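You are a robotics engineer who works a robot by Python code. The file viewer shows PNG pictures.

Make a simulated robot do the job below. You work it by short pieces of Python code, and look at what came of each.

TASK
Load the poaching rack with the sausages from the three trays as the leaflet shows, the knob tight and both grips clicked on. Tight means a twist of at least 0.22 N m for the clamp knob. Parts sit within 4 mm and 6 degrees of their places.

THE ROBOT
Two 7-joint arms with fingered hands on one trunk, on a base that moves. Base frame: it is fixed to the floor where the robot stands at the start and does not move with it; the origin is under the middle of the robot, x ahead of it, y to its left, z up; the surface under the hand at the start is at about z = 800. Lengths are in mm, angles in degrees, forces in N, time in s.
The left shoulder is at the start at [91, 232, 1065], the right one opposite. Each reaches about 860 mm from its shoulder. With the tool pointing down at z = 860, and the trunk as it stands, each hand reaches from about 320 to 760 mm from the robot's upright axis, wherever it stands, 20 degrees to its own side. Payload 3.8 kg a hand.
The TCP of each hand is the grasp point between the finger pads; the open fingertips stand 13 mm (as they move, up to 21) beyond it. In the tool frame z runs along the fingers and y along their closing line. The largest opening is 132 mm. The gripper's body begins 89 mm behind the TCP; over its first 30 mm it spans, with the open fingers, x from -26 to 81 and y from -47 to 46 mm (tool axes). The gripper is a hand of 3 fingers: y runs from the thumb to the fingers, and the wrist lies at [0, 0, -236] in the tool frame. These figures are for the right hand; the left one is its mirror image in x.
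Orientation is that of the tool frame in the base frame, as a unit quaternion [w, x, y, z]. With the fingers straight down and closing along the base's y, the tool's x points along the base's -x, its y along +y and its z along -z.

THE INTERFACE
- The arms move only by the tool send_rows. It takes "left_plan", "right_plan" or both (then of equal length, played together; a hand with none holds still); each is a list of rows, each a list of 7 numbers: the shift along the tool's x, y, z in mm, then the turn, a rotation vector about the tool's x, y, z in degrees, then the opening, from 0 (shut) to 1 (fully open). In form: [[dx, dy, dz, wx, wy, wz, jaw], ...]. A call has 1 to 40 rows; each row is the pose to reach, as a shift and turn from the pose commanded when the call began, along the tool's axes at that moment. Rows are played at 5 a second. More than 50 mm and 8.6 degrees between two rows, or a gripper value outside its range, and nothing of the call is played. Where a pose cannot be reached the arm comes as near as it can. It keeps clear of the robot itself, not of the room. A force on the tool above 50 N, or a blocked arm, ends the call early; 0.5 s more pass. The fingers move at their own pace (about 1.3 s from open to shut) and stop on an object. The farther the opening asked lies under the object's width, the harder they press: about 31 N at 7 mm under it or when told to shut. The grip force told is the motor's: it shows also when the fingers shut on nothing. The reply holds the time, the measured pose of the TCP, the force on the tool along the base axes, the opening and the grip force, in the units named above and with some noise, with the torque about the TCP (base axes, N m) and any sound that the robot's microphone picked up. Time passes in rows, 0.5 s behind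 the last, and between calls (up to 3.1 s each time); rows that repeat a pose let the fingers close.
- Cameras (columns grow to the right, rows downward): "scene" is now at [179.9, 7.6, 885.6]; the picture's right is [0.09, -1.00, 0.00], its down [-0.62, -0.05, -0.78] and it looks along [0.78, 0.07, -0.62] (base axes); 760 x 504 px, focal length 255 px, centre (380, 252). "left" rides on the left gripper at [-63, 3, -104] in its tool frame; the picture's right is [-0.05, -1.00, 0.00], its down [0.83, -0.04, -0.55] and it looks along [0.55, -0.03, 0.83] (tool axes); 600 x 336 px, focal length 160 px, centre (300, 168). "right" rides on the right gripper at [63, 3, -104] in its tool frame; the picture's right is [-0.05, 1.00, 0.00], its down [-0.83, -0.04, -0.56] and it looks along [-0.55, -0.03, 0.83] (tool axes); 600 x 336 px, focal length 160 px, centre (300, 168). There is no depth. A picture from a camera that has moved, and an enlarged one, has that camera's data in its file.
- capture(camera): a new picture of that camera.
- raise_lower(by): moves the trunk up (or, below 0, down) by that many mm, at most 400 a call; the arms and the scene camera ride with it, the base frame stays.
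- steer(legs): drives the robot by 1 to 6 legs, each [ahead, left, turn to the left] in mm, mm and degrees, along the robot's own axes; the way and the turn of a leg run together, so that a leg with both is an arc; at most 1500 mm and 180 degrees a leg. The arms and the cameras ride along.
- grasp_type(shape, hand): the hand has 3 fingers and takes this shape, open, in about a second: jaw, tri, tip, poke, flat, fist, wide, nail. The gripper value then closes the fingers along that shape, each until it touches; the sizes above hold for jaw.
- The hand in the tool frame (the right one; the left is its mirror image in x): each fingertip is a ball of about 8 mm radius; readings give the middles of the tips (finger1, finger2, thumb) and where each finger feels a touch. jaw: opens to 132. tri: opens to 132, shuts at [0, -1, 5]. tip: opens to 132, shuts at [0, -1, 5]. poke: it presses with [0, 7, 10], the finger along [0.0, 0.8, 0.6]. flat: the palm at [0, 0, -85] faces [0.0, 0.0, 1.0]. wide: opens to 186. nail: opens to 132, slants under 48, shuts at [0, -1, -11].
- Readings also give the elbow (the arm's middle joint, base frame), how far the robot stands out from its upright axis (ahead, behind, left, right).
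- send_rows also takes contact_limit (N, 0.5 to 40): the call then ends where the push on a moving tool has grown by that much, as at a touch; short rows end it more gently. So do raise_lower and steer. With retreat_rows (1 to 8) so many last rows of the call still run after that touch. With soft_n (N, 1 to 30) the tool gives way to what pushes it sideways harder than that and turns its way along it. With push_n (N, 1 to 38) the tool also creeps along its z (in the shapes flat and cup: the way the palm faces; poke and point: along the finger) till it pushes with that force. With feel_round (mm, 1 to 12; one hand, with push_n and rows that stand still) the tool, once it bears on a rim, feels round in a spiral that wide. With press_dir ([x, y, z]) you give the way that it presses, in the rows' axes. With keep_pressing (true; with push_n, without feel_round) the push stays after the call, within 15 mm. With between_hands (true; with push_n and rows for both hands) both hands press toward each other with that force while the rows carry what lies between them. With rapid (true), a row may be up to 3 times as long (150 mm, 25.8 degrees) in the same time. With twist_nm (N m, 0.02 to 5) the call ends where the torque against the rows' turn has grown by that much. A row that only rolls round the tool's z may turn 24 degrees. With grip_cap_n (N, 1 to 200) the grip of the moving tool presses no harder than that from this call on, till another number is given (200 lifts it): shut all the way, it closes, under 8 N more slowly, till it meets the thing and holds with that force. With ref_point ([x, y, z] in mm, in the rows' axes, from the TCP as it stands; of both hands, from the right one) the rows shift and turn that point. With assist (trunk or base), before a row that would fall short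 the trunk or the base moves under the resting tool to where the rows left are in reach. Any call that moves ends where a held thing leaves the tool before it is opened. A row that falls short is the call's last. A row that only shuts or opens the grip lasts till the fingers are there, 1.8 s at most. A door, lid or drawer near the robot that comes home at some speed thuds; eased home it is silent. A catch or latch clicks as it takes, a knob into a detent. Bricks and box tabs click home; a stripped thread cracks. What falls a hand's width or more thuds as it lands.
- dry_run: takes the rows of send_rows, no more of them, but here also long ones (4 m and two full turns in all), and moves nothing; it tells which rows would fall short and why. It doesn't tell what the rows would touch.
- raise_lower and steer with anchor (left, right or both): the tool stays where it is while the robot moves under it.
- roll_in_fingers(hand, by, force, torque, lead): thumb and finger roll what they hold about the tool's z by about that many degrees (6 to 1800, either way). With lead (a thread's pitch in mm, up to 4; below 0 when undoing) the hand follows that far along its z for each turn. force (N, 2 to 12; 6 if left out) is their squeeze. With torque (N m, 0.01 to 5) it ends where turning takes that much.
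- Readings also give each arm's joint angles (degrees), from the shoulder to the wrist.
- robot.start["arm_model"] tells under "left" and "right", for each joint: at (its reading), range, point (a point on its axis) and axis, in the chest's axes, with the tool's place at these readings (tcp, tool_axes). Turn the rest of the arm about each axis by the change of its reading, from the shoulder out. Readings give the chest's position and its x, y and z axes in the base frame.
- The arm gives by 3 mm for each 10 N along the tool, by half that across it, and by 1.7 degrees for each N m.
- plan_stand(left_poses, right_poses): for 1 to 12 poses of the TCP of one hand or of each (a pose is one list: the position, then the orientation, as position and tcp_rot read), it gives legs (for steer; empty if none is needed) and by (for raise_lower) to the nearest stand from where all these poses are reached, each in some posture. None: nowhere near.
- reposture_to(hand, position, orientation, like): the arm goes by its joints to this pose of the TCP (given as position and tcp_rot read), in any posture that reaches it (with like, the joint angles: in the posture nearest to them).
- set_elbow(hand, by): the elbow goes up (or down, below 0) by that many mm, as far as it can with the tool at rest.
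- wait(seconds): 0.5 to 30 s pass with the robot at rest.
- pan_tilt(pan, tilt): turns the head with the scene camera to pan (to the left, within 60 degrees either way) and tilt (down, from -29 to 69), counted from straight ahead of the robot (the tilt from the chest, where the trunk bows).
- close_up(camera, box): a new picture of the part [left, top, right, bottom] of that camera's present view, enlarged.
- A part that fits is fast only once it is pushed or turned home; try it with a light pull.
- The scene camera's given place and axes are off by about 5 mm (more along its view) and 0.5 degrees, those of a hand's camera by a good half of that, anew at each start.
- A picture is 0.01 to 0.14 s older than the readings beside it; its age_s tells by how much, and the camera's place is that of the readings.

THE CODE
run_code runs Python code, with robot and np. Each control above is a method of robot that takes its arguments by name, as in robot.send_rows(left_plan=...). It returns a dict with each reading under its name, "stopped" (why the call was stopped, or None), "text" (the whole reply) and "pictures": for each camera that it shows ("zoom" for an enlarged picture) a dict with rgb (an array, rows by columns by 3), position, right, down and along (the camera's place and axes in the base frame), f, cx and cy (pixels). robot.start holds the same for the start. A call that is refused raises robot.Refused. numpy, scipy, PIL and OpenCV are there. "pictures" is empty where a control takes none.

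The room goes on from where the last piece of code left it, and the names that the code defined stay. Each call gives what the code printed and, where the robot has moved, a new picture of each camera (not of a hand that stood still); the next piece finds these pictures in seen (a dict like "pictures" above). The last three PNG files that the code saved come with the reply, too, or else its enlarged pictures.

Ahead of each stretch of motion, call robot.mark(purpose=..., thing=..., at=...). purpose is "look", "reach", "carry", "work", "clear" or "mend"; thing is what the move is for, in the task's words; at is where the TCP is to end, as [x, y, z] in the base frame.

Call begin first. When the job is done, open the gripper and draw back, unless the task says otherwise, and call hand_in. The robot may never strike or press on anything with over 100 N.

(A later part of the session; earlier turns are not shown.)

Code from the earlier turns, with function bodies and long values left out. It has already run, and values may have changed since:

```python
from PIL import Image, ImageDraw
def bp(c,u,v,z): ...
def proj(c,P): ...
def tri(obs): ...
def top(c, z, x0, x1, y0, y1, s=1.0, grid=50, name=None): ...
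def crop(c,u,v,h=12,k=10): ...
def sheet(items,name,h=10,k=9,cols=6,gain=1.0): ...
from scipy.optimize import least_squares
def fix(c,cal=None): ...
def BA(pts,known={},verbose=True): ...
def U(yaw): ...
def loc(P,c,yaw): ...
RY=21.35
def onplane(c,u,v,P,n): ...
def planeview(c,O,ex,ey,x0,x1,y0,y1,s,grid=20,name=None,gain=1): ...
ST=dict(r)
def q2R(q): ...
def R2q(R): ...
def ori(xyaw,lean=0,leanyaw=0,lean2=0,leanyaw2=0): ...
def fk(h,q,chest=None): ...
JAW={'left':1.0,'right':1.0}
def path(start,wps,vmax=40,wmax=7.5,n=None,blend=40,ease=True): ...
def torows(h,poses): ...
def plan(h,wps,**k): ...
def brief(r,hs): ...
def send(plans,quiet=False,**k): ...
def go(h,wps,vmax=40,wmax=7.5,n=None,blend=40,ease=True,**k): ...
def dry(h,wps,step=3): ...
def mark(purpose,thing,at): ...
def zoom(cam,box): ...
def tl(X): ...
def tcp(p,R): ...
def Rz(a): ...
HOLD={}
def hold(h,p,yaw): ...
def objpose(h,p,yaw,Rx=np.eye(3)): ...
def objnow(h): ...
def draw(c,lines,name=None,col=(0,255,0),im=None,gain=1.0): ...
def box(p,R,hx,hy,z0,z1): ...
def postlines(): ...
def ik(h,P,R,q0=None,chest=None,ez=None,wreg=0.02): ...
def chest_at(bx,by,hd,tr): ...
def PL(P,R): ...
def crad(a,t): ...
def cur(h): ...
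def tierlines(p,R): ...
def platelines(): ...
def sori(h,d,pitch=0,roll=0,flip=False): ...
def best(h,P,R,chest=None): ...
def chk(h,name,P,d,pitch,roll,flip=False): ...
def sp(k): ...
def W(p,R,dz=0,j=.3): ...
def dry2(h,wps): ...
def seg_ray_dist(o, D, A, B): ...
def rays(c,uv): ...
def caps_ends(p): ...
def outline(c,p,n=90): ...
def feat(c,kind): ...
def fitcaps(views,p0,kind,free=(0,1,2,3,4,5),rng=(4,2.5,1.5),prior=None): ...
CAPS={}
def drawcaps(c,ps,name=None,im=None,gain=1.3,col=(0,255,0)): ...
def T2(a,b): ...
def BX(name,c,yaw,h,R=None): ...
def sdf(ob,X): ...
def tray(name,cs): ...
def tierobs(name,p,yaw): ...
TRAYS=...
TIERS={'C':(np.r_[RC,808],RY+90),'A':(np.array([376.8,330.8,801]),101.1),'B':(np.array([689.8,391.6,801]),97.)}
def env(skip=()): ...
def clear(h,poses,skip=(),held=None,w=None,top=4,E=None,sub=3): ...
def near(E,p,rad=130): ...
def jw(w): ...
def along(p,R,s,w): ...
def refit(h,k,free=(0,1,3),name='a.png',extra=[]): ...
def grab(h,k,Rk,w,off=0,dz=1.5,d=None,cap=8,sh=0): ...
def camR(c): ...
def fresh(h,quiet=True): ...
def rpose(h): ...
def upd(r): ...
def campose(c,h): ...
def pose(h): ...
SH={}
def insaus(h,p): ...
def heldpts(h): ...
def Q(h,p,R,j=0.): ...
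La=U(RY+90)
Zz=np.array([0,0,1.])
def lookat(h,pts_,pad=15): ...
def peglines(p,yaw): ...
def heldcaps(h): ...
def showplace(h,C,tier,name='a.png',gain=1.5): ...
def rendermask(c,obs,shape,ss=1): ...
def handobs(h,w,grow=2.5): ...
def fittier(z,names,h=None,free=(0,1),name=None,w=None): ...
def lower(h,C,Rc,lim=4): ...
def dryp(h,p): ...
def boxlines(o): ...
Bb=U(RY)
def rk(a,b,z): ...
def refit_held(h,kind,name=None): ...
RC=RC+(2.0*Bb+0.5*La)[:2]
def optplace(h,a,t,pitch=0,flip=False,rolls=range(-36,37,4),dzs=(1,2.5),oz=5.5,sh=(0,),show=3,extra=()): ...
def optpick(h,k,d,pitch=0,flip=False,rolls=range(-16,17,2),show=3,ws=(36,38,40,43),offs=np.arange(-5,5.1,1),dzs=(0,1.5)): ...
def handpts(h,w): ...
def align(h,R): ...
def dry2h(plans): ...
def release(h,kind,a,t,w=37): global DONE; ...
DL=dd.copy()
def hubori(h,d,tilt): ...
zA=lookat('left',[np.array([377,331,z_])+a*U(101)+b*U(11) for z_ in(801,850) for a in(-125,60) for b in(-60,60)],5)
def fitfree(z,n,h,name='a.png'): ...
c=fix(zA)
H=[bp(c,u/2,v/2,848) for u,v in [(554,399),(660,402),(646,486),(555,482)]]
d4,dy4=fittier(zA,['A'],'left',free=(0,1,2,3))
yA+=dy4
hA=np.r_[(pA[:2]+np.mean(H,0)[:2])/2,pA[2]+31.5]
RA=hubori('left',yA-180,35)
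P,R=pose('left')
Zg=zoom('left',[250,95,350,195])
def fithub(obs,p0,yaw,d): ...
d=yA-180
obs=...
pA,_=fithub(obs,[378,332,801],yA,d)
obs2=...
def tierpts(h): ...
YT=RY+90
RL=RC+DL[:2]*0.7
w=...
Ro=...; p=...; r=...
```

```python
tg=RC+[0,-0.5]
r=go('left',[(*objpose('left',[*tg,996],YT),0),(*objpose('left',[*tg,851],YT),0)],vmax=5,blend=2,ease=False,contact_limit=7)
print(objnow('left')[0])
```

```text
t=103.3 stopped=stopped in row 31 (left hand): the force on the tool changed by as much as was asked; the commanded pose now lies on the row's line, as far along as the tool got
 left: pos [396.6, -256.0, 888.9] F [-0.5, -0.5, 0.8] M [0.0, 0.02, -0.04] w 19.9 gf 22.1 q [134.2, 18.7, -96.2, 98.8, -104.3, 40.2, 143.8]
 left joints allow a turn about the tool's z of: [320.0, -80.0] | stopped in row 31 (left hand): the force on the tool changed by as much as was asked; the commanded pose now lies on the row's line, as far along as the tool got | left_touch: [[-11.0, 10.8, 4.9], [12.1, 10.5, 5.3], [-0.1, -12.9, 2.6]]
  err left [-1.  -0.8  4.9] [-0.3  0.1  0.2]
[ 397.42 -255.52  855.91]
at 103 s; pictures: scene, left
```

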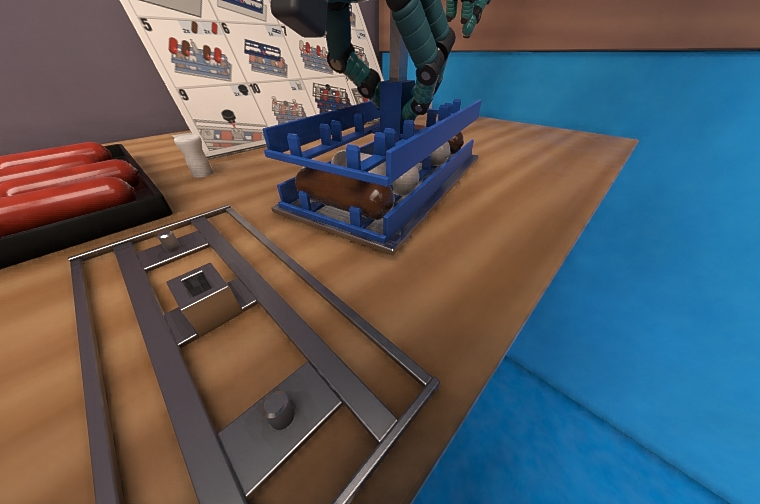

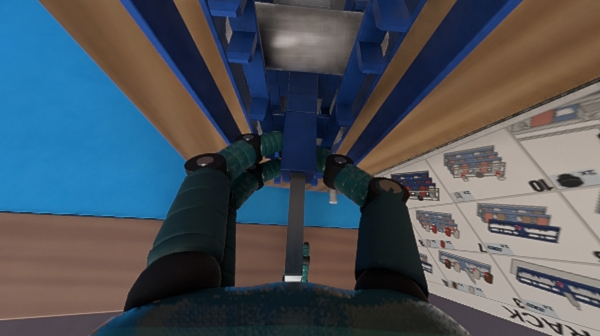

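```python
TIERS['A']=(np.r_[RC,855.3],RY+90)
P,R=pose('left')
CAPS['B3'][2]=821.3;CAPS['B2'][:3]+=[1,1,0]
k='B3'
for pitch in (8,14):
    optpick('right',k,CAPS[k][3],pitch,rolls=(-8,-12,-15),ws=(37,39),dzs=(1.5,3),show=1)
    optplace('right',-48,2,pitch,rolls=range(-40,-23,4),oz=7)
Rk=sori('right',CAPS[k][3],10,-13);G=CAPS[k][:3]
Rl=sori('left',CAPS['B2'][3]-180,0,-15);LW=(np.array([545,420,985.]),sori('left',CAPS['B2'][3]-180,8,-15),jw(39))
wl=[(P-45*R[:,2]+[0,0,15],R,jw(36)),(np.array([400,-50,975.]),R,jw(38)),LW]
pl=path((P,R,jw(36)),wl,blend=50)
wr=[(rk(-110,110,975),sori('right',RY,8,-18),jw(39)),(rk(30,145,965),sori('right',RY,8,-18),jw(39)),(np.array([525,100,935.]),Rk,jw(39)),along(G,Rk,45,39)]
pr=plan('right',wr,blend=45)
pr=[(*pose('right'),JAW['right'])]*3+pr
print(len(pl),len(pr),clear('left',pl),clear('right',pr))
dry2h({'left':pl,'right':pr+[along(G,Rk,0,39)]})
```

```text
right B3 pitch 8 flip False [(2.83, -8.0, 39.0, 0.0, 1.5, 'Btfloor')]
right -48 2 pitch 8 False [(3.1, -40, 0, 1, 'tAhub', 'nail'), (2.6, -40, 0, 2.5, 'tAhub', 'nail'), (2.0, -36, 0, 1, 'tAhub', 'nail')]
right B3 pitch 14 flip False [(2.94, -8.0, 39.0, 0.0, 1.5, 'B3')]
right -48 2 pitch 14 False [(1.4, -36, 0, 1, 'tAhub', 'nail'), (1.1, -40, 0, 2.5, 'tApeg', 'th2.0'), (0.9, -36, 0, 2.5, 'tAhub', 'nail')]
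21 23 [(2.8, 'tAhub', 'th0.0', 899), (8.7, 'post', 'th0.0', 899), (11.3, 'tApeg', 'f20.0', 899), (17.4, 'tAside', 'f20.5', 899)] [(26.3, 'B3', 'f10.0', 869), (41.8, 'B2', 'nail', 869), (42.2, 'Btfloor', 'nail', 869), (45.7, 'table', 'nail', 869)]
dry: every row is in reach
at 103 s; pictures: scene
```

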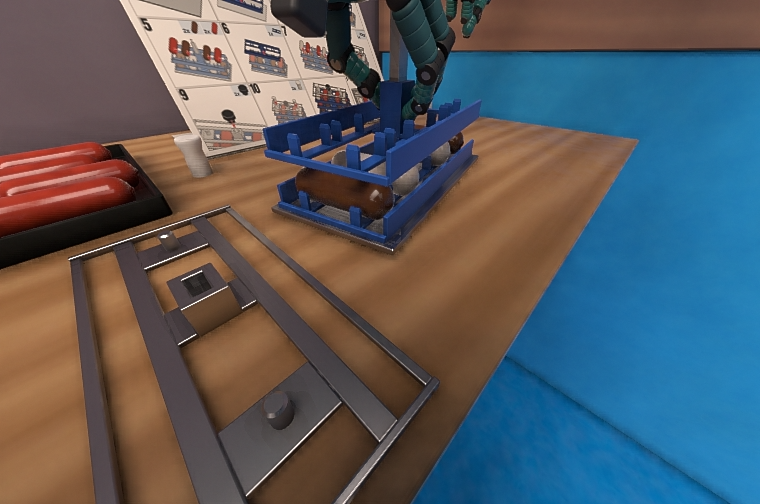

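```python
mark('clear','second blue tier',wl[0][0])
r=send({'left':[(P,R,jw(36))]},quiet=True)
Rk=sori('right',CAPS[k][3],8,-11)
wr[2]=(wr[2][0],Rk,jw(40));wr[3]=along(G,Rk,45,40)
pr=[(*pose('right'),JAW['right'])]*3+plan('right',wr,blend=45);pl=plan('left',wl,blend=50)
if dry2h({'left':pl,'right':pr+[along(G,Rk,0,39)]}):
    mark('reach','smoked sausage',tcp(G,Rk))
    r=send({'left':pl,'right':pr})
    p,z=refit('right',k);print(fitcaps([z],p,'B',free=(0,1,2,3)))
```

```text
dry: every row is in reach
t=109.6 stopped=None
 left: pos [543.8, 420.2, 988.2] F [0.3, 0.5, 0.3] M [-0.01, 0.0, 0.02] w 36.6 gf 0.1 q [128.3, 99.7, -97.9, 96.4, -74.9, 73.6, 34.1]
 right: pos [538.0, 224.7, 867.7] F [-0.1, 0.0, -0.5] M [-0.01, 0.04, -0.02] w 38.0 gf 0.1 q [121.3, 4.2, -79.4, 46.3, 94.5, -73.4, -31.4]
 left joints allow a turn about the tool's z of: [200.0, -140.0] | right joints allow a turn about the tool's z of: [200.0, -140.0]
  err left [-2.7  0.1  2.4] [ 0.2 -0.  -0.1]
  err right [-2.5  0.5 -0.7] [0.2 0.1 0.3]
B3 was [545.1 234.8 821.3   9.5] now [543.5 234.9 821.3  10.3  16.   34.5] 0.17 90
(array([543.53, 234.97, 821.29,  10.35,  16.  ,  34.5 ,   0.  ]), 0.1883444007617765, 90)
at 110 s; pictures: scene, right, left, a.png
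```

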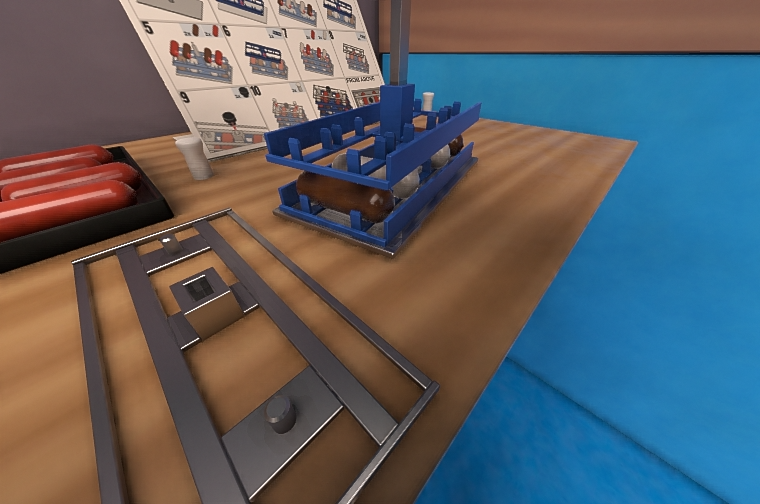

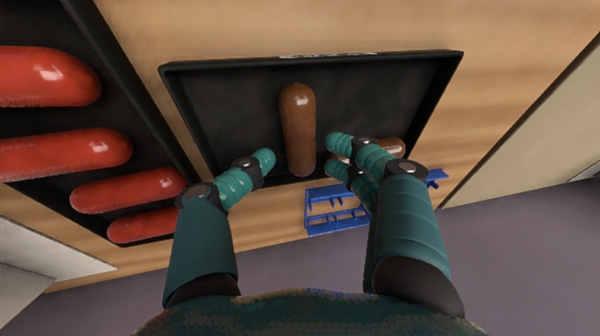

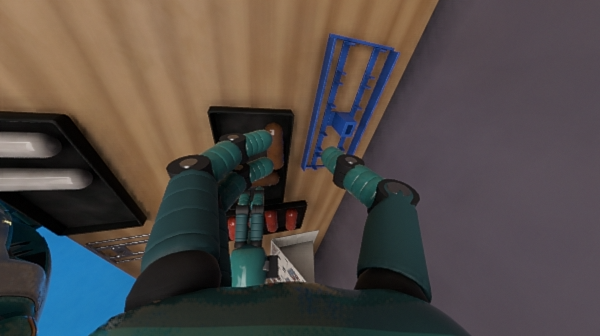

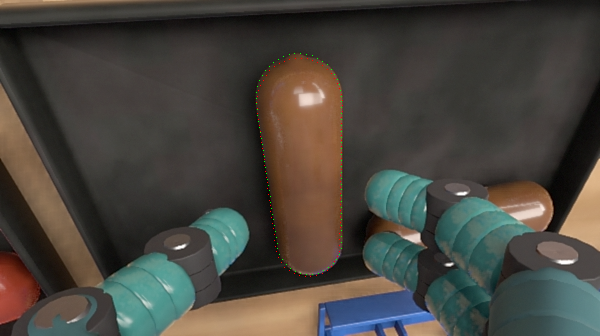

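```python
CAPS[k]=p
Rk=sori('right',CAPS[k][3],8,-10)
r=grab('right',k,Rk,40,off=0,dz=2)
p,z=refit('right',k,free=(0,1,2,3),name=None);insaus('right',p);CAPS.pop(k)
P,R=pose('right');Rc=align('right',sori('right',RY,8,-35));C=crad(-48,2)+[0,0,2.3]
w=[(P-45*R[:,2],R,0),Q('right',[530,90,945],R),Q('right',rk(0,135,965),sori('right',RY,8,-22)),Q('right',rk(-98,60,952),Rc),Q('right',C-16*La+40*Zz,Rc)]
pr=plan('right',w,blend=45);p2=path(pr[-1],[Q('right',C+14*Zz,Rc),Q('right',C,Rc)],vmax=14,blend=8)
c1=clear('right',pr[1:],held=heldpts('right'),w=30,top=4);print(len(pr),c1);print(clear('right',p2,held=heldpts('right'),w=30,top=6))
CAPS['B2'][2]=821.2
Rl=sori('left',CAPS['B2'][3]-180,0,-15);Gl=CAPS['B2'][:3]+[0,0,4]
pl=[(*pose('left'),JAW['left'])]*7+plan('left',[along(Gl,Rl,80,40),along(Gl,Rl,45,40)],vmax=22,blend=30)
if dry2h({'right':pr+p2,'left':pl+[along(Gl,Rl,0,38)]}) and c1[0][0]>8 and 25<ST['right_width']<32:
    mark('carry','smoked sausage',Q('right',C,Rc)[0])
    r=send({'right':pr,'left':pl})
    z=showplace('right',C,'A',name='b.png');dd,dy=fittier(z,['C','A'],'right')
    pB,zl=refit('left','B2');print(fitcaps([zl],pB,'B',free=(0,1,2,3)))
    draw(zl,sum([boxlines(o) for o in TRAYS[6:10]],[]),gain=2.2,im=drawcaps(zl,[pB],gain=2.2)).resize((1200,672)).save('a.png')
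```

```text
clear [(2.5, 'Btfloor', 'nail', 828), (3.6, 'B3', 'th0.0', 828), (6.0, 'table', 'nail', 828), (10.3, 'B2', 'nail', 828)]
t=111.3 stopped=None
 right: pos [543.0, 232.6, 825.6] F [-0.1, 0.1, 0.1] M [0.0, 0.0, 0.01] w 38.0 gf 0.0 q [118.3, -2.5, -80.2, 35.6, 92.7, -71.9, -36.9]
 right joints allow a turn about the tool's z of: [210.0, -130.0]
  err right [ 0.1 -0.8 -1.8] [-0.2  0.  -0.1]
t=112.2 stopped=None
 right: pos [543.2, 232.6, 825.7] F [-0.2, 0.1, 0.0] M [0.01, 0.03, -0.04] w 27.7 gf 7.9 q [118.4, -2.4, -80.2, 35.7, 92.7, -71.9, -36.9]
 right joints allow a turn about the tool's z of: [210.0, -130.0] | left_mean force: [-0.01, 0.09, 0.07] | right_mean force: [0.02, 0.13, 0.15] | right_touch: [[11.0, 17.0, 4.9], [-11.8, 16.7, 6.2], [-0.1, -15.7, 6.1]]
B3 was [543.5 234.9 821.3  10.3] now [544.2 234.5 820.2  10.   16.   34.5] 0.19 81
in hand (array([-0.08, -0.  ,  6.25]), array([ 0.99,  0.  , -0.14]))
20 [(24.8, 'tApeg', 'held', 923), (24.8, 'tApeg', 'nail', 926), (25.1, 'post', 'nail', 923), (26.5, 'Btwall', 'held', 863)]
[(1.2, 'tApeg', 'held', 883), (1.9, 'tArail', 'held', 883), (2.8, 'tAhub', 'nail', 884), (5.4, 'tAside', 'held', 883), (8.6, 'tApeg', 'th1.0', 883), (9.8, 'post', 'nail', 886)]
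dry: every row is in reach
t=116.6 stopped=None
 right: pos [420.2, -317.9, 924.0] F [-0.5, 0.0, -0.8] M [0.0, 0.03, 0.01] w 27.0 gf 7.8 q [81.2, 105.1, -62.5, 105.9, 138.2, -72.3, -95.2]
 left: pos [557.4, 317.7, 872.9] F [0.2, -0.2, -0.1] M [0.02, 0.03, -0.01] w 38.2 gf 0.1 q [123.3, 83.0, -105.8, 106.1, -91.2, 63.4, 62.8]
 left joints allow a turn about the tool's z of: [230.0, -110.0] | right joints allow a turn about the tool's z of: [270.0, -70.0] | right_touch: [[11.6, 16.4, 5.0], [-11.4, 17.7, 6.5], [0.4, -16.0, 5.4]]
  err right [-2.3  0.8  1.5] [-0.   0.2 -0.1]
  err left [ 1.8  1.4 -0.5] [ 0.2 -0.   0.3]
tier shift a,b,z,yaw [0.18 0.12 0.   0.  ] cost 0.075 -> 0.073
B2 was [568.  320.2 821.2 102.8] now [569.6 322.  821.2 103.2  16.   34.5] 0.25 79
(array([569.88, 321.57, 819.82, 103.1 ,  16.  ,  34.5 ,   0.  ]), 0.23972806216921327, 80)
at 117 s; pictures: scene, right, left, b.png, a.png
```

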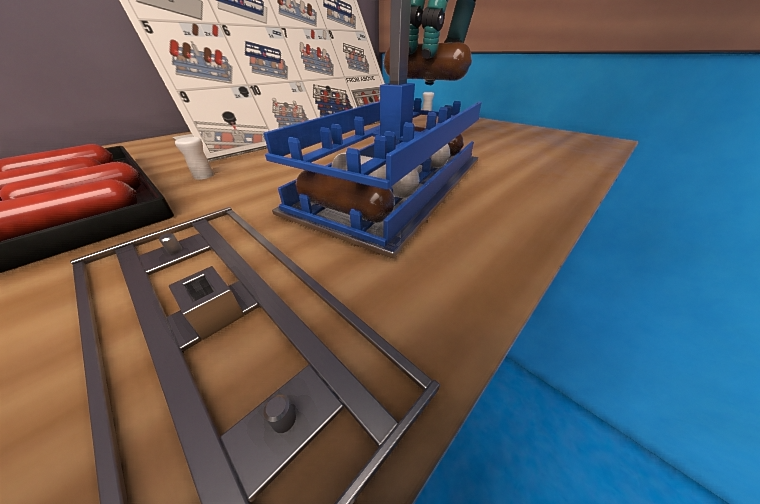

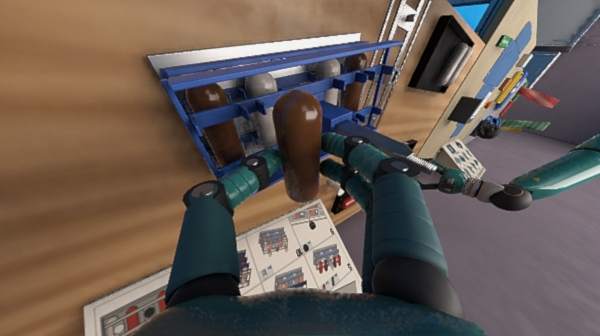

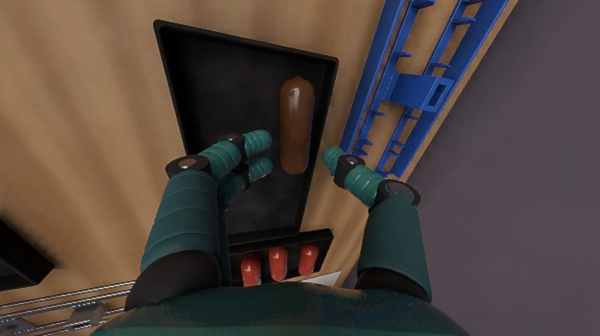

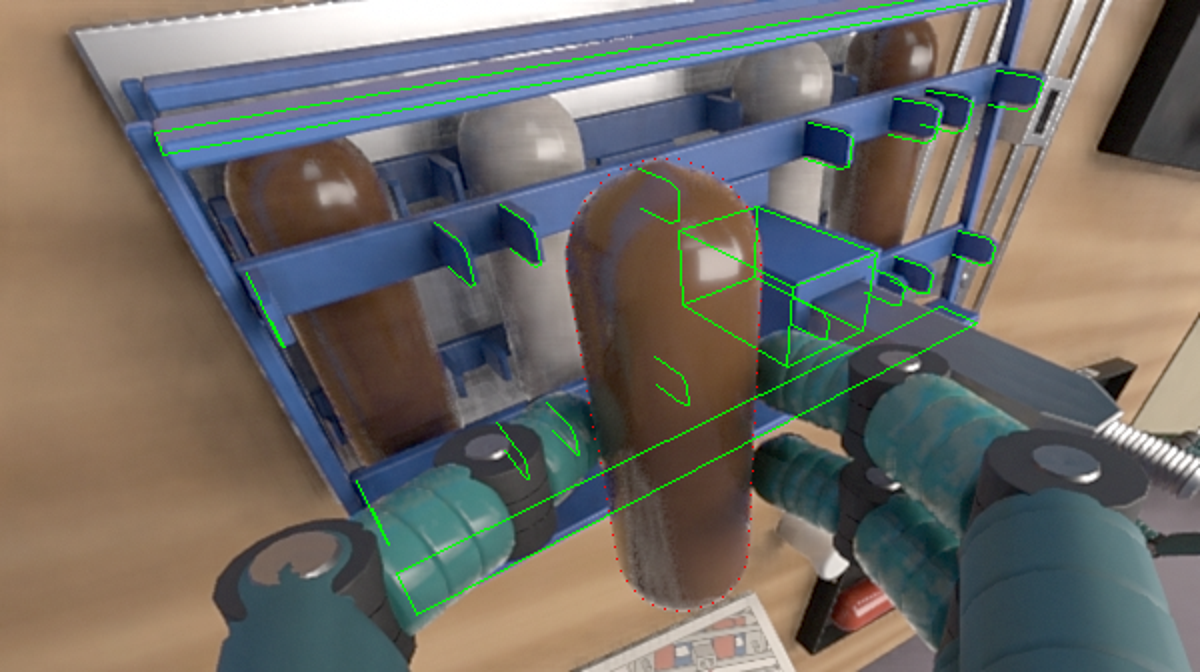

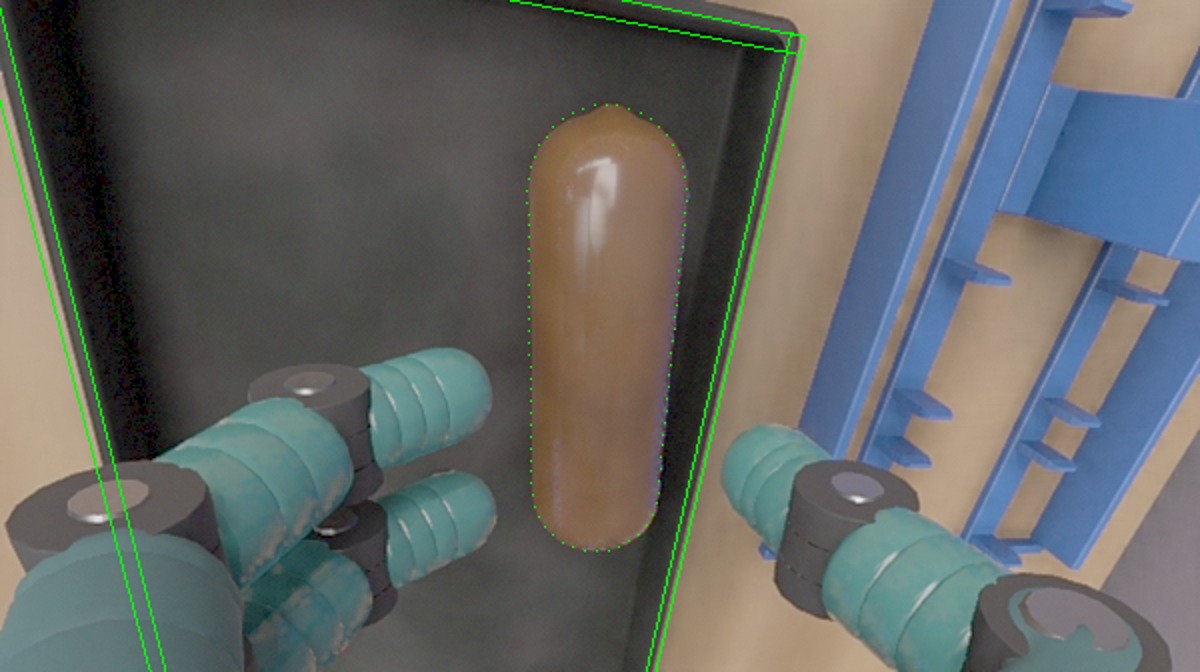

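```python
r=lower('right',C+dd,Rc)
s=loc(heldcaps('right')[:3],RC,RY)
if abs(s[2]-877)<2.8 and abs(s[1]+48)<2.5:
    w0=release('right','B',-48,2)
    PARK=(rk(-200,30,985),sori('right',RY,8,-25),jw(39))
    pr=plan('right',[w0,PARK],vmax=28,blend=25)
    CAPS['B2']=pB;CAPS['B2'][:3]=[569.8,321.7,820.4]
    Rl=sori('left',CAPS['B2'][3]-180,0,-16);Gl=CAPS['B2'][:3]+[0,0,4.0]
    pl=plan('left',[along(Gl,Rl,22,39),along(Gl,Rl,0,39)],vmax=14,blend=8,n=len(pr))
    print(clear('right',pr),clear('left',pl))
    mark('reach','smoked sausage',tcp(Gl,Rl))
    r=send({'right':pr,'left':pl})
    P,R=pose('left');r=send({'left':[(P,R,0.)]},grip_cap_n=8,quiet=True);brief(r,['left'])
    p,z=refit('left','B2',free=(0,1,2,3));insaus('left',p);print(r['left_fingertips'])
```

```text
t=119.1 stopped=None
 right: pos [417.4, -302.8, 880.9] F [0.0, 0.0, -0.5] M [0.01, -0.05, 0.04] w 27.0 gf 8.0 q [77.5, 102.7, -64.0, 108.5, 135.5, -65.5, -95.7]
 right joints allow a turn about the tool's z of: [270.0, -70.0] | right_touch: [[11.2, 16.7, 5.4], [-11.3, 17.0, 6.2], [0.1, -16.0, 5.0]]
  err right [ 2.2  0.5 -0.2] [ 0.1 -0.3 -0. ]
sausage at [  2.4 -48.1 877.4]
released: w 35.9 F [0.6, -0.4, 0.0] [] None
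[(4.1, 'Bp5', 'th0.0', 889), (4.7, 'tAhub', 'nail', 889), (11.1, 'post', 'nail', 889), (11.5, 'tApeg', 'th0.75', 889)] [(0.9, 'Btfloor', 'nail', 829), (1.1, 'Btwall', 'nail', 829), (2.8, 'B2', 'f10.0', 829), (4.4, 'table', 'nail', 829)]
t=122.1 stopped=None
 right: pos [500.1, -428.7, 984.6] F [0.5, 0.3, 0.4] M [-0.02, 0.02, 0.0] w 36.8 gf 0.0 q [95.0, 95.8, -62.3, 75.2, 125.9, -95.6, -102.4]
 left: pos [569.2, 320.6, 829.3] F [-0.6, -0.7, 0.0] M [-0.05, 0.01, 0.0] w 38.2 gf 0.0 q [118.4, 80.2, -106.4, 103.4, -95.0, 58.4, 64.2]
 left joints allow a turn about the tool's z of: [230.0, -100.0] | right joints allow a turn about the tool's z of: [280.0, -70.0]
  err right [-0.1  1.3  0.3] [-0.1  0.1  0.1]
  err left [-0.6 -0.9  0.3] [ 0.1  0.4 -0.1]
t=123.1 stopped=None
 left: pos [569.1, 320.8, 829.4] F [0.7, -0.3, 0.4] M [0.02, 0.0, -0.01] w 27.9 gf 8.0 q [118.4, 80.3, -106.4, 103.5, -95.0, 58.4, 64.2]
 left joints allow a turn about the tool's z of: [230.0, -100.0] | left_mean force: [0.13, -0.07, -0.22] | left_touch: [[-11.1, 15.4, 6.9], [11.5, 17.0, 7.2], [0.0, -16.4, 5.3]] | right_mean force: [-0.02, -0.33, 0.18]
B2 was [569.8 321.7 820.4 103.2] now [571.  320.8 820.3 102.1  16.   34.5] 0.32 78
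in hand (array([ 0.6 , -0.49,  9.47]), array([ 1.  ,  0.01, -0.01]))
[[-11.4, 22.5, 4.7], [11.5, 23.2, 4.3], [-0.1, -22.2, 4.0]]
at 123 s; pictures: scene, right, left, a.png
```

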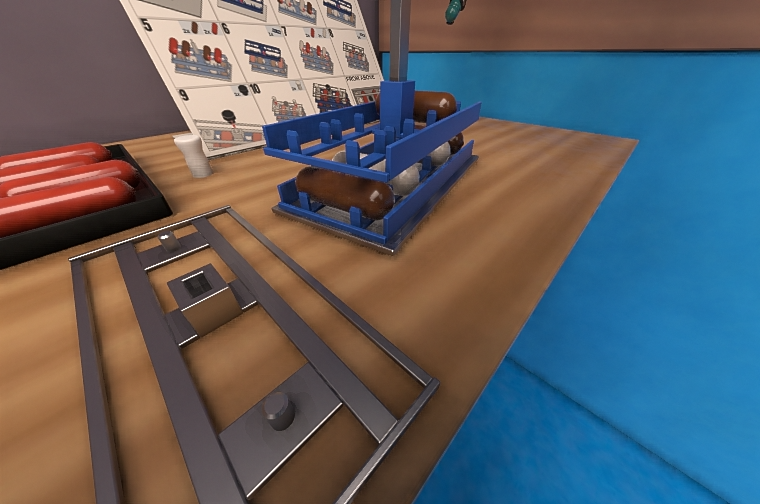

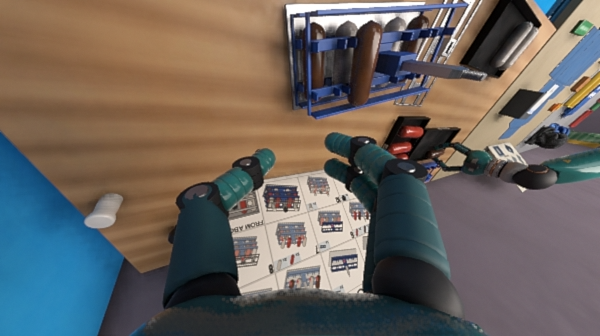

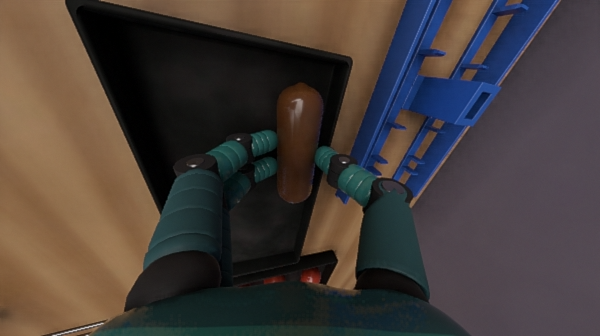

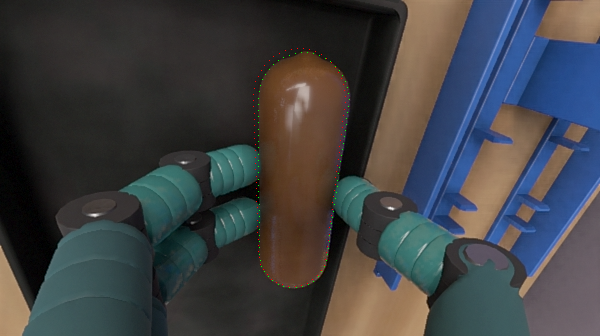

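```python
CAPS.pop('B2');SH['left']=(SH['left'][0]+[0,0,.5],SH['left'][1])
o=optplace('left',48,2,0,True,rolls=range(16,37,4),oz=10)
Rc=align('left',sori('left',RY,0,27,True));C=crad(48,2)+[0,0,2.0]+DL*.6
P,R=pose('left')
w=[(P-40*R[:,2],R,0),Q('left',[520,220,945],sori('left',-100,0,-5)),Q('left',[400,-60,970],sori('left',RY+10,0,22,True)),Q('left',C+14*La+42*Zz,Rc)]
pl=plan('left',w,blend=45);p2=path(pl[-1],[Q('left',C+14*Zz,Rc),Q('left',C,Rc)],vmax=14,blend=8)
c1=clear('left',pl[1:],held=heldpts('left'),w=29,top=4);print(len(pl),c1);print(clear('left',p2,held=heldpts('left'),w=29,top=6))
if dryp('left',pl+p2) and c1[0][0]>8:
    mark('carry','smoked sausage',Q('left',C,Rc)[0])
    r=send({'left':pl})
    z=showplace('left',C,'A',name='b.png');dd,dy=fittier(z,['C','A'],'left')
```

```text
left 48 2 pitch 0 True [(2.0, 36, 0, 1, 'tApeg', 'f10.5'), (2.0, 32, 0, 1, 'tApeg', 'f10.5'), (2.0, 28, 0, 1, 'tApeg', 'f10.5')]
18 [(22.7, 'post', 'nail', 928), (26.5, 'tApeg', 'nail', 928), (26.7, 'tApeg', 'held', 928), (28.2, 'stud', 'th2.0', 928)]
[(-0.1, 'tApeg', 'held', 886), (1.2, 'tApeg', 'f10.5', 886), (1.6, 'tArail', 'held', 886), (3.0, 'tAhub', 'nail', 888), (4.2, 'tAside', 'held', 886), (5.2, 'tArail', 'nail', 886)]
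dry: every row is in reach
t=127.1 stopped=None
 left: pos [373.4, -193.6, 929.5] F [0.3, -1.2, -0.4] M [0.02, 0.0, 0.01] w 27.2 gf 7.4 q [136.2, 27.3, -89.1, 107.9, -92.9, 52.9, 47.8]
 left joints allow a turn about the tool's z of: [220.0, -120.0] | left_touch: [[-10.6, 15.6, 7.7], [11.5, 15.9, 7.3], [-0.8, -16.2, 5.8]]
  err left [1.  0.6 2.9] [ 0.2 -0.3  0.2]
tier shift a,b,z,yaw [-1.11 -2.49  0.    0.  ] cost 0.215 -> 0.05
at 127 s; pictures: scene, left, b.png
```

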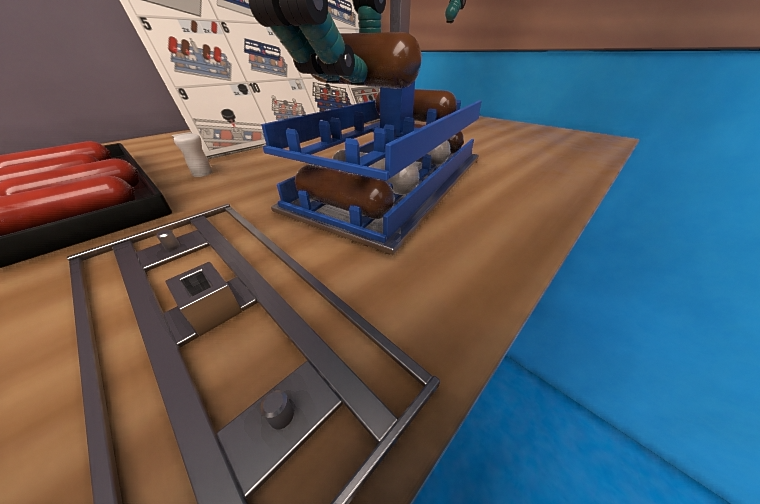

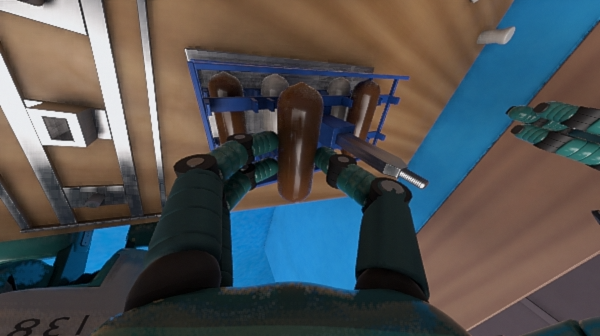

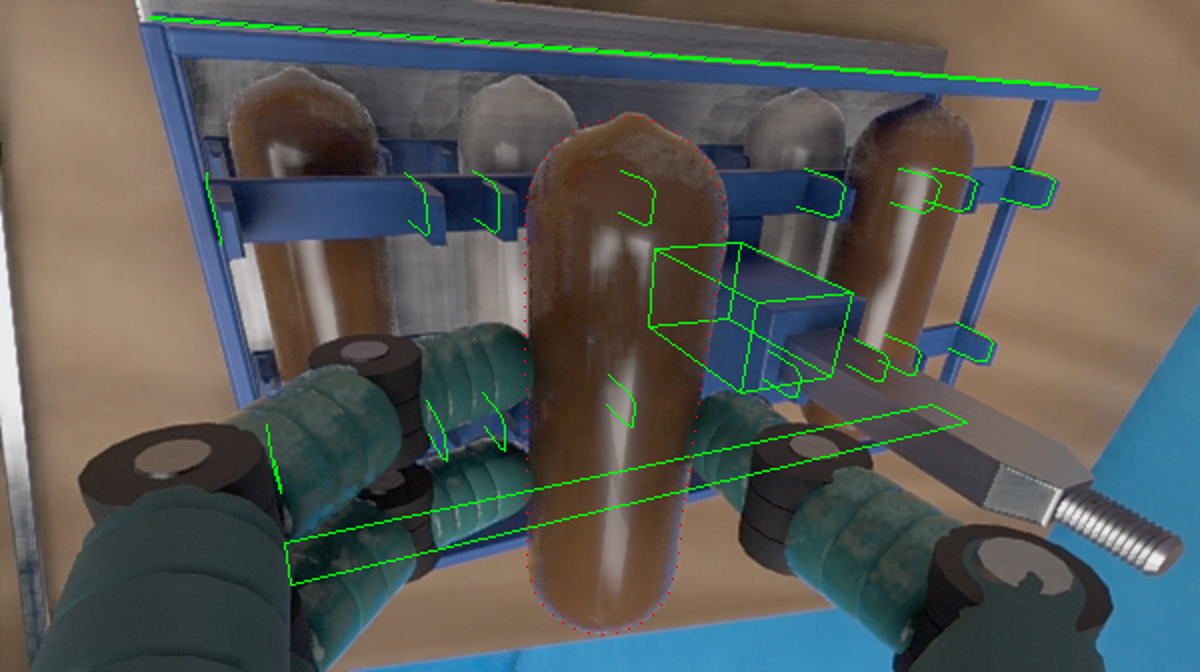

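```python
C=crad(48,2)+[0,0,2.0]-1.8*La-2.3*Bb
r=lower('left',C,Rc)
for k in ['R1','R2','R3','R4']: CAPS[k][2]=821;CAPS[k][:2]+=[1.5,1]
for o in TRAYS[10:]: o[2][:2]+=[1.5,1]
P,R=pose('left')
for pitch in (0,8):
    o=optpick('left','R4',CAPS['R4'][3]-180,pitch,rolls=(-6,-9,-12,-15),ws=(37,39),dzs=(1.5,3),show=2)
    Rl=sori('left',CAPS['R4'][3]-180,pitch,o[1]);Gl=CAPS['R4'][:3]
    w=[(P-40*R[:,2],R,jw(38)),(np.array([440,-60,960.]),sori('left',RY+15,0,20,True),jw(39)),(np.array([640,55,930.]),Rl,jw(40)),along(Gl,Rl,45,40)]
    p=path((P,R,jw(37)),w,blend=45);print(len(p),clear('left',p[1:]));dryp('left',p+[along(Gl,Rl,0,39)])
```

```text
t=129.5 stopped=None
 left: pos [378.7, -207.9, 886.0] F [-0.3, -0.6, 0.7] M [-0.02, 0.01, -0.02] w 27.2 gf 7.9 q [132.2, 22.9, -92.0, 104.9, -98.8, 50.3, 49.6]
 left joints allow a turn about the tool's z of: [220.0, -160.0] | left_touch: [[-11.5, 15.6, 7.6], [11.9, 15.8, 7.0], [0.3, -15.5, 5.9]]
  err left [-1.4 -1.  -0.5] [-0.3 -0.2 -0.2]
sausage at [ -4.   45.7 876.8]
left R4 pitch 0 flip False [(-0.84, -6.0, 37.0, 2.0, 3.0, 'R3'), (-1.12, -6.0, 37.0, 3.0, 1.5, 'R4')]
18 [(16.2, 'tApeg', 'nail', 917), (22.0, 'R3', 'nail', 870), (22.1, 'post', 'nail', 917), (23.9, 'tAhub', 'nail', 917)]
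dry: every row is in reach
left R4 pitch 8 flip False [(-1.13, -6.0, 37.0, 3.0, 1.5, 'R4'), (-1.18, -6.0, 39.0, 3.0, 3.0, 'Rtwall')]
18 [(15.9, 'tApeg', 'nail', 917), (20.9, 'R3', 'nail', 870), (21.9, 'post', 'nail', 917), (23.6, 'tAhub', 'nail', 917)]
dry: every row is in reach
at 130 s; pictures: scene, left
```

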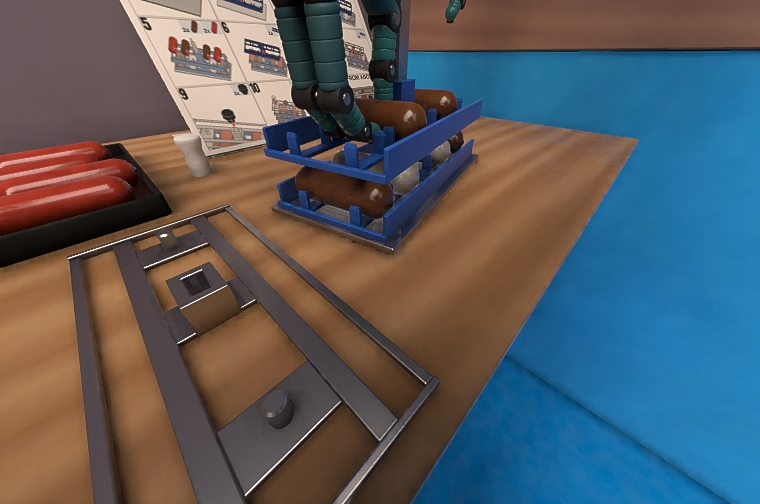

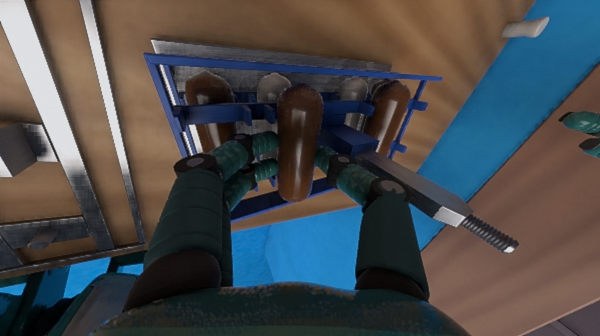

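```python
z=showplace('left',C,'A',name='b.png');dd,dy=fittier(z,['C','A'],'left')
for h,k,fl in [('left','R4',False),('left','R4',True),('left','R1',False),('left','R1',True),('right','R1',False),('left','R3',True),('left','R2',False)]:
    optpick(h,k,CAPS[k][3]-(180 if h=='left' else 0),0,fl,rolls=range(-15,16,3),ws=(37,39),dzs=(1.5,3),offs=np.arange(-3,3.1,1),show=2)
```

```text
tier shift a,b,z,yaw [-1.4  -3.46  0.    0.  ] cost 0.29 -> 0.05
left R4 pitch 0 flip False [(2.67, 3.0, 39.0, 0.0, 3.0, 'Rtwall'), (2.26, 3.0, 39.0, 0.0, 1.5, 'Rtwall')]
left R4 pitch 0 flip True [(2.32, -3.0, 39.0, -1.0, 1.5, 'R4'), (2.29, -3.0, 39.0, 0.0, 1.5, 'Rtwall')]
left R1 pitch 0 flip False [(0.33, 0.0, 37.0, 0.0, 3.0, 'R2'), (0.05, 0.0, 37.0, -1.0, 3.0, 'Rtwall')]
left R1 pitch 0 flip True [(-0.0, -6.0, 37.0, -1.0, 3.0, 'Rtwall'), (-0.17, -9.0, 37.0, 0.0, 3.0, 'R2')]
right R1 pitch 0 flip False [(0.33, 0.0, 37.0, 0.0, 3.0, 'R2'), (0.05, 0.0, 37.0, 1.0, 3.0, 'Rtwall')]
left R3 pitch 0 flip True [(-1.14, 0.0, 37.0, 3.0, 1.5, 'R3'), (-1.19, 0.0, 39.0, 3.0, 3.0, 'R2')]
left R2 pitch 0 flip False [(-2.14, 3.0, 37.0, -1.0, 3.0, 'R3'), (-2.38, 6.0, 37.0, -3.0, 3.0, 'R1')]
at 130 s; pictures: b.png
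```

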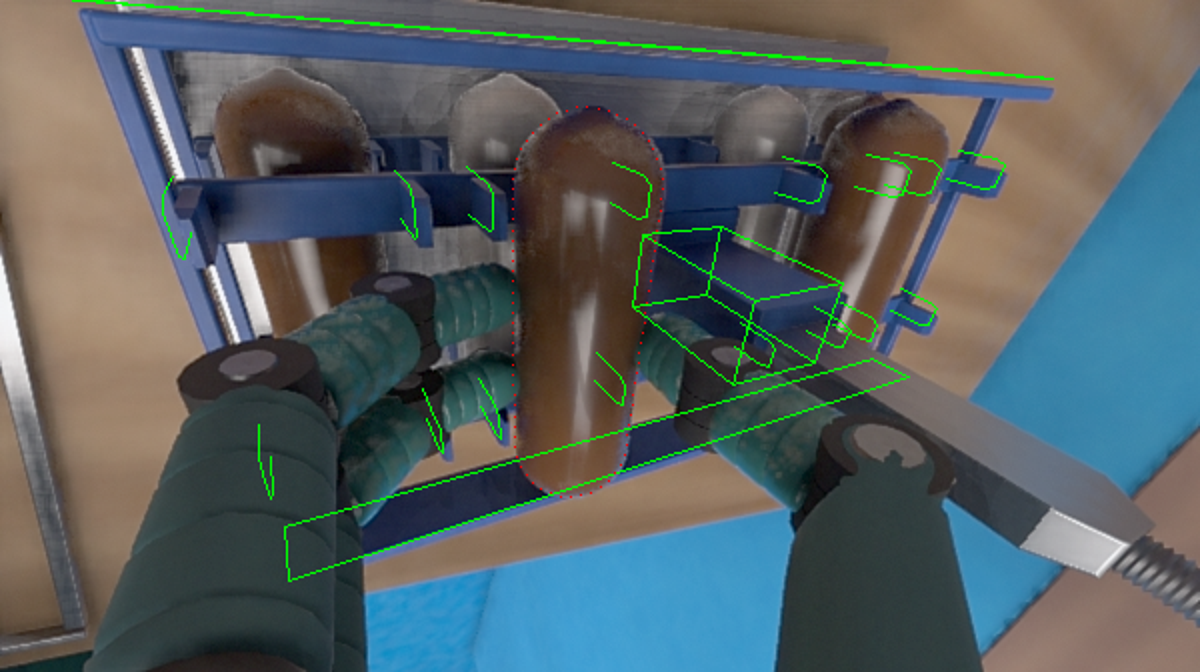

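```python
k='R4';dk=CAPS[k][3]-180
Rl=sori('left',dk,5,-4,True);Gl=CAPS[k][:3]+[0,0,1.5]
w=[(P-40*R[:,2],R,jw(38)),(np.array([440,-60,965.]),sori('left',RY-25,2,15,True),jw(39)),(np.array([650,55,930.]),Rl,jw(40)),along(Gl,Rl,45,40)]
p=path((P,R,jw(37)),w,blend=45);c1=clear('left',p[1:]);print(len(p),c1)
if dryp('left',p+[along(Gl,Rl,0,39)]) and c1[0][0]>8:
    w[0]=release('left','B',48,2)
    mark('reach','red sausage',tcp(Gl,Rl))
    r=go('left',w,blend=45)
    p,z=refit('left',k);print(fitcaps([z],p,'R',free=(0,1,2,3)))
    draw(z,sum([boxlines(o) for o in TRAYS[11:]],[]),gain=2.2,im=drawcaps(z,[p,CAPS['R3']],gain=2.2)).resize((1200,672)).save('a.png')
```

```text
19 [(17.3, 'tApeg', 'nail', 917), (22.5, 'post', 'nail', 917), (24.6, 'R3', 'nail', 872), (24.6, 'tAhub', 'nail', 917)]
dry: every row is in reach
released: w 34.8 F [0.7, -0.4, -0.6] [] None
t=134.7 stopped=None
 left: pos [663.9, 66.2, 870.3] F [0.1, -0.4, -1.2] M [-0.02, -0.02, -0.02] w 38.5 gf 0.0 q [116.1, 35.3, -83.8, 53.0, -81.2, 79.8, -126.0]
 left joints allow a turn about the tool's z of: [40.0, -300.0]
  err left [ 2.8  0.1 -0.5] [0.  0.1 0.1]
R4 was [667.3  61.9 821.  101.5] now [668.5  62.  821.  100.7  16.   34.5] 0.24 90
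(array([668.54,  61.66, 822.23, 100.74,  16.  ,  34.5 ,   0.  ]), 0.13831797554257896, 90)
at 135 s; pictures: scene, left, a.png
```

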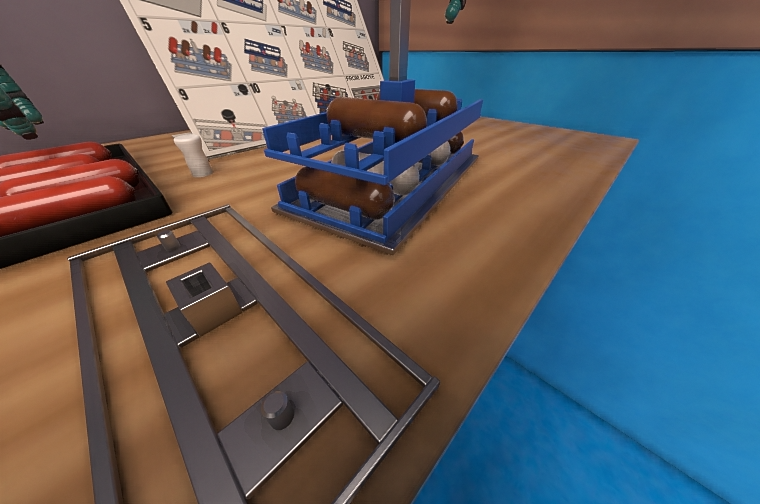

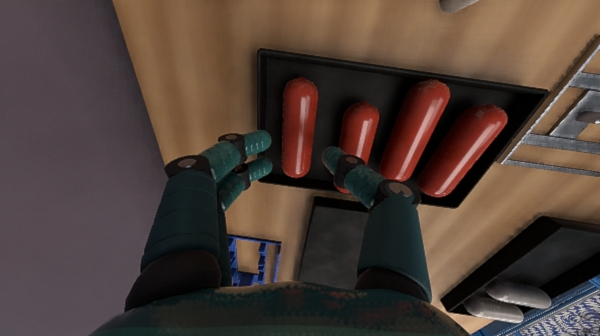

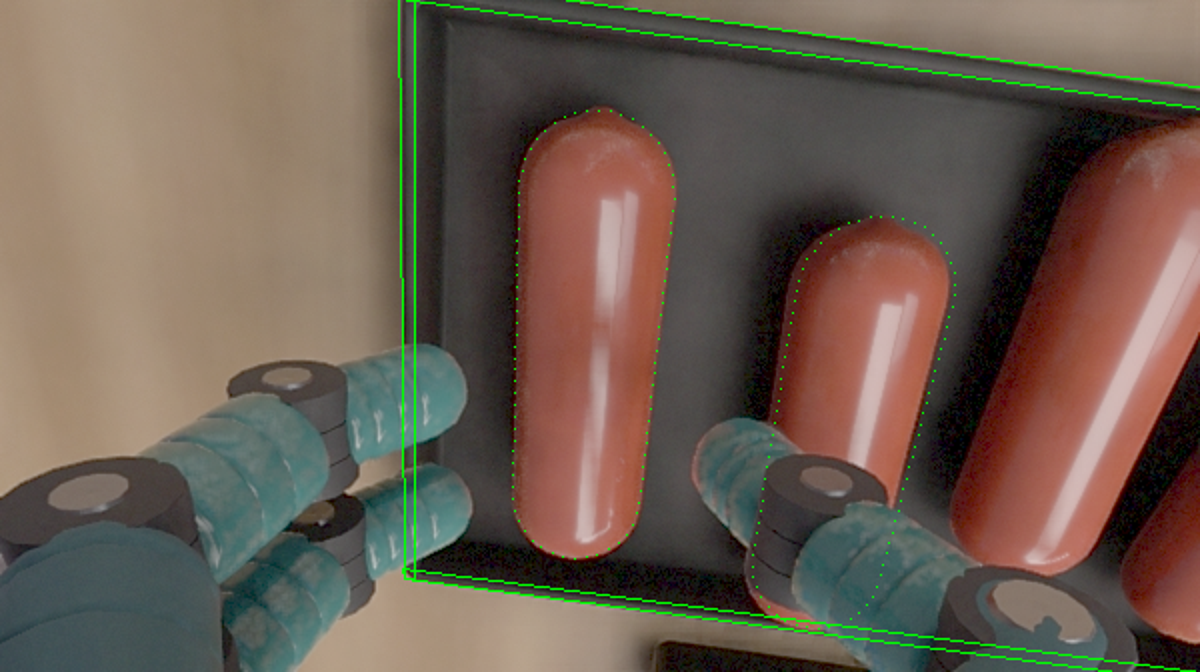

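```python
CAPS[k]=p;CAPS[k][2]=821.8;CAPS['R3'][0]+=1.2
Rl=sori('left',CAPS[k][3]-180,5,-4,True)
r=grab('left',k,Rl,40,off=-0.5,dz=2,d=CAPS[k][3]-180)
p,z=refit('left',k,free=(0,1,2,3),name=None);insaus('left',p);CAPS.pop(k)
o=optplace('left',101,2,5,True,rolls=range(0,21,4),oz=SH['left'][0][2])
Rc=align('left',sori('left',RY,5,10,True));C=crad(101,2)+[0,0,2.0]+DL*.8
P,R=pose('left')
w=[(P-42*R[:,2],R,0),Q('left',[610,45,940],sori('left',-65,5,-3,True)),Q('left',[400,-90,965],sori('left',RY-10,5,10,True)),Q('left',C+6*La+42*Zz,Rc)]
pl=plan('left',w,blend=45);p2=path(pl[-1],[Q('left',C+14*Zz,Rc),Q('left',C,Rc)],vmax=14,blend=8)
c1=clear('left',pl[1:],held=heldpts('left'),w=29,top=4);print(len(pl),c1);print(clear('left',p2,held=heldpts('left'),w=29,top=6))
if dryp('left',pl+p2) and c1[0][0]>8 and 25<ST['left_width']<32:
    mark('carry','red sausage',Q('left',C,Rc)[0])
    r=send({'left':pl})
    z=showplace('left',C,'A',name='b.png');dd,dy=fittier(z,['C','A'],'left')
```

```text
clear [(1.5, 'Rtwall', 'nail', 828), (3.5, 'R3', 'th0.5', 828), (3.8, 'R4', 'f10.0', 828), (6.3, 'Rtfloor', 'nail', 828)]
t=136.3 stopped=None
 left: pos [665.5, 63.9, 828.9] F [-1.0, -0.1, 0.2] M [0.01, -0.01, -0.01] w 38.5 gf 0.0 q [112.6, 33.3, -84.5, 51.4, -82.7, 76.2, -127.5]
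 left joints allow a turn about the tool's z of: [40.0, -300.0]
  err left [-1.5  1.5  0.5] [-0.   0.1 -0.1]
t=137.6 stopped=None
 left: pos [665.4, 63.8, 828.6] F [0.3, -0.6, 0.0] M [0.01, -0.04, 0.01] w 28.6 gf 8.1 q [112.6, 33.3, -84.5, 51.4, -82.7, 76.2, -127.5]
 left joints allow a turn about the tool's z of: [40.0, -300.0] | left_mean force: [0.17, 0.01, 0.04] | left_touch: [[-11.8, 17.1, 4.9], [11.5, 16.6, 5.1], [0.0, -15.9, 3.6]] | right_mean force: [0.04, -0.02, -0.08]
R4 was [668.5  62.  821.8 100.7] now [666.5  62.3 822.3 100.8  16.   34.5] 0.16 85
in hand (array([-0.89, -0.32,  6.42]), array([ 1.  , -0.  , -0.09]))
left 101 2 pitch 5 True [(2.3, 4, 0, 1, 'Bp6', 'nail'), (2.2, 8, 0, 1, 'Bp6', 'nail'), (1.9, 12, 0, 2.5, 'tApeg', 'f10.0')]
19 [(21.5, 'R3', 'nail', 865), (28.4, 'tApeg', 'held', 925), (29.4, 'Rtwall', 'held', 865), (30.0, 'tAside', 'held', 925)]
[(-0.2, 'tApeg', 'held', 883), (-0.1, 'tApeg', 'f10.0', 886), (1.6, 'tArail', 'held', 883), (3.2, 'Bp6', 'nail', 883), (3.2, 'tAend', 'nail', 883), (3.8, 'tAside', 'held', 883)]
dry: every row is in reach
t=141.9 stopped=None
 left: pos [356.5, -157.1, 925.3] F [-0.5, 0.2, 0.0] M [-0.02, 0.03, -0.06] w 28.2 gf 8.2 q [139.6, 22.1, -89.2, 102.0, -78.5, 67.7, 39.9]
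 left joints allow a turn about the tool's z of: [210.0, -150.0] | left_touch: [[-12.0, 16.8, 4.9], [11.3, 17.0, 5.2], [-0.1, -16.0, 4.2]]
  err left [ 0.3 -1.3 -0.5] [ 0.3  0.2 -0. ]
tier shift a,b,z,yaw [-1.87 -2.53  0.    0.  ] cost 0.18 -> 0.025
at 142 s; pictures: scene, left, b.png
```

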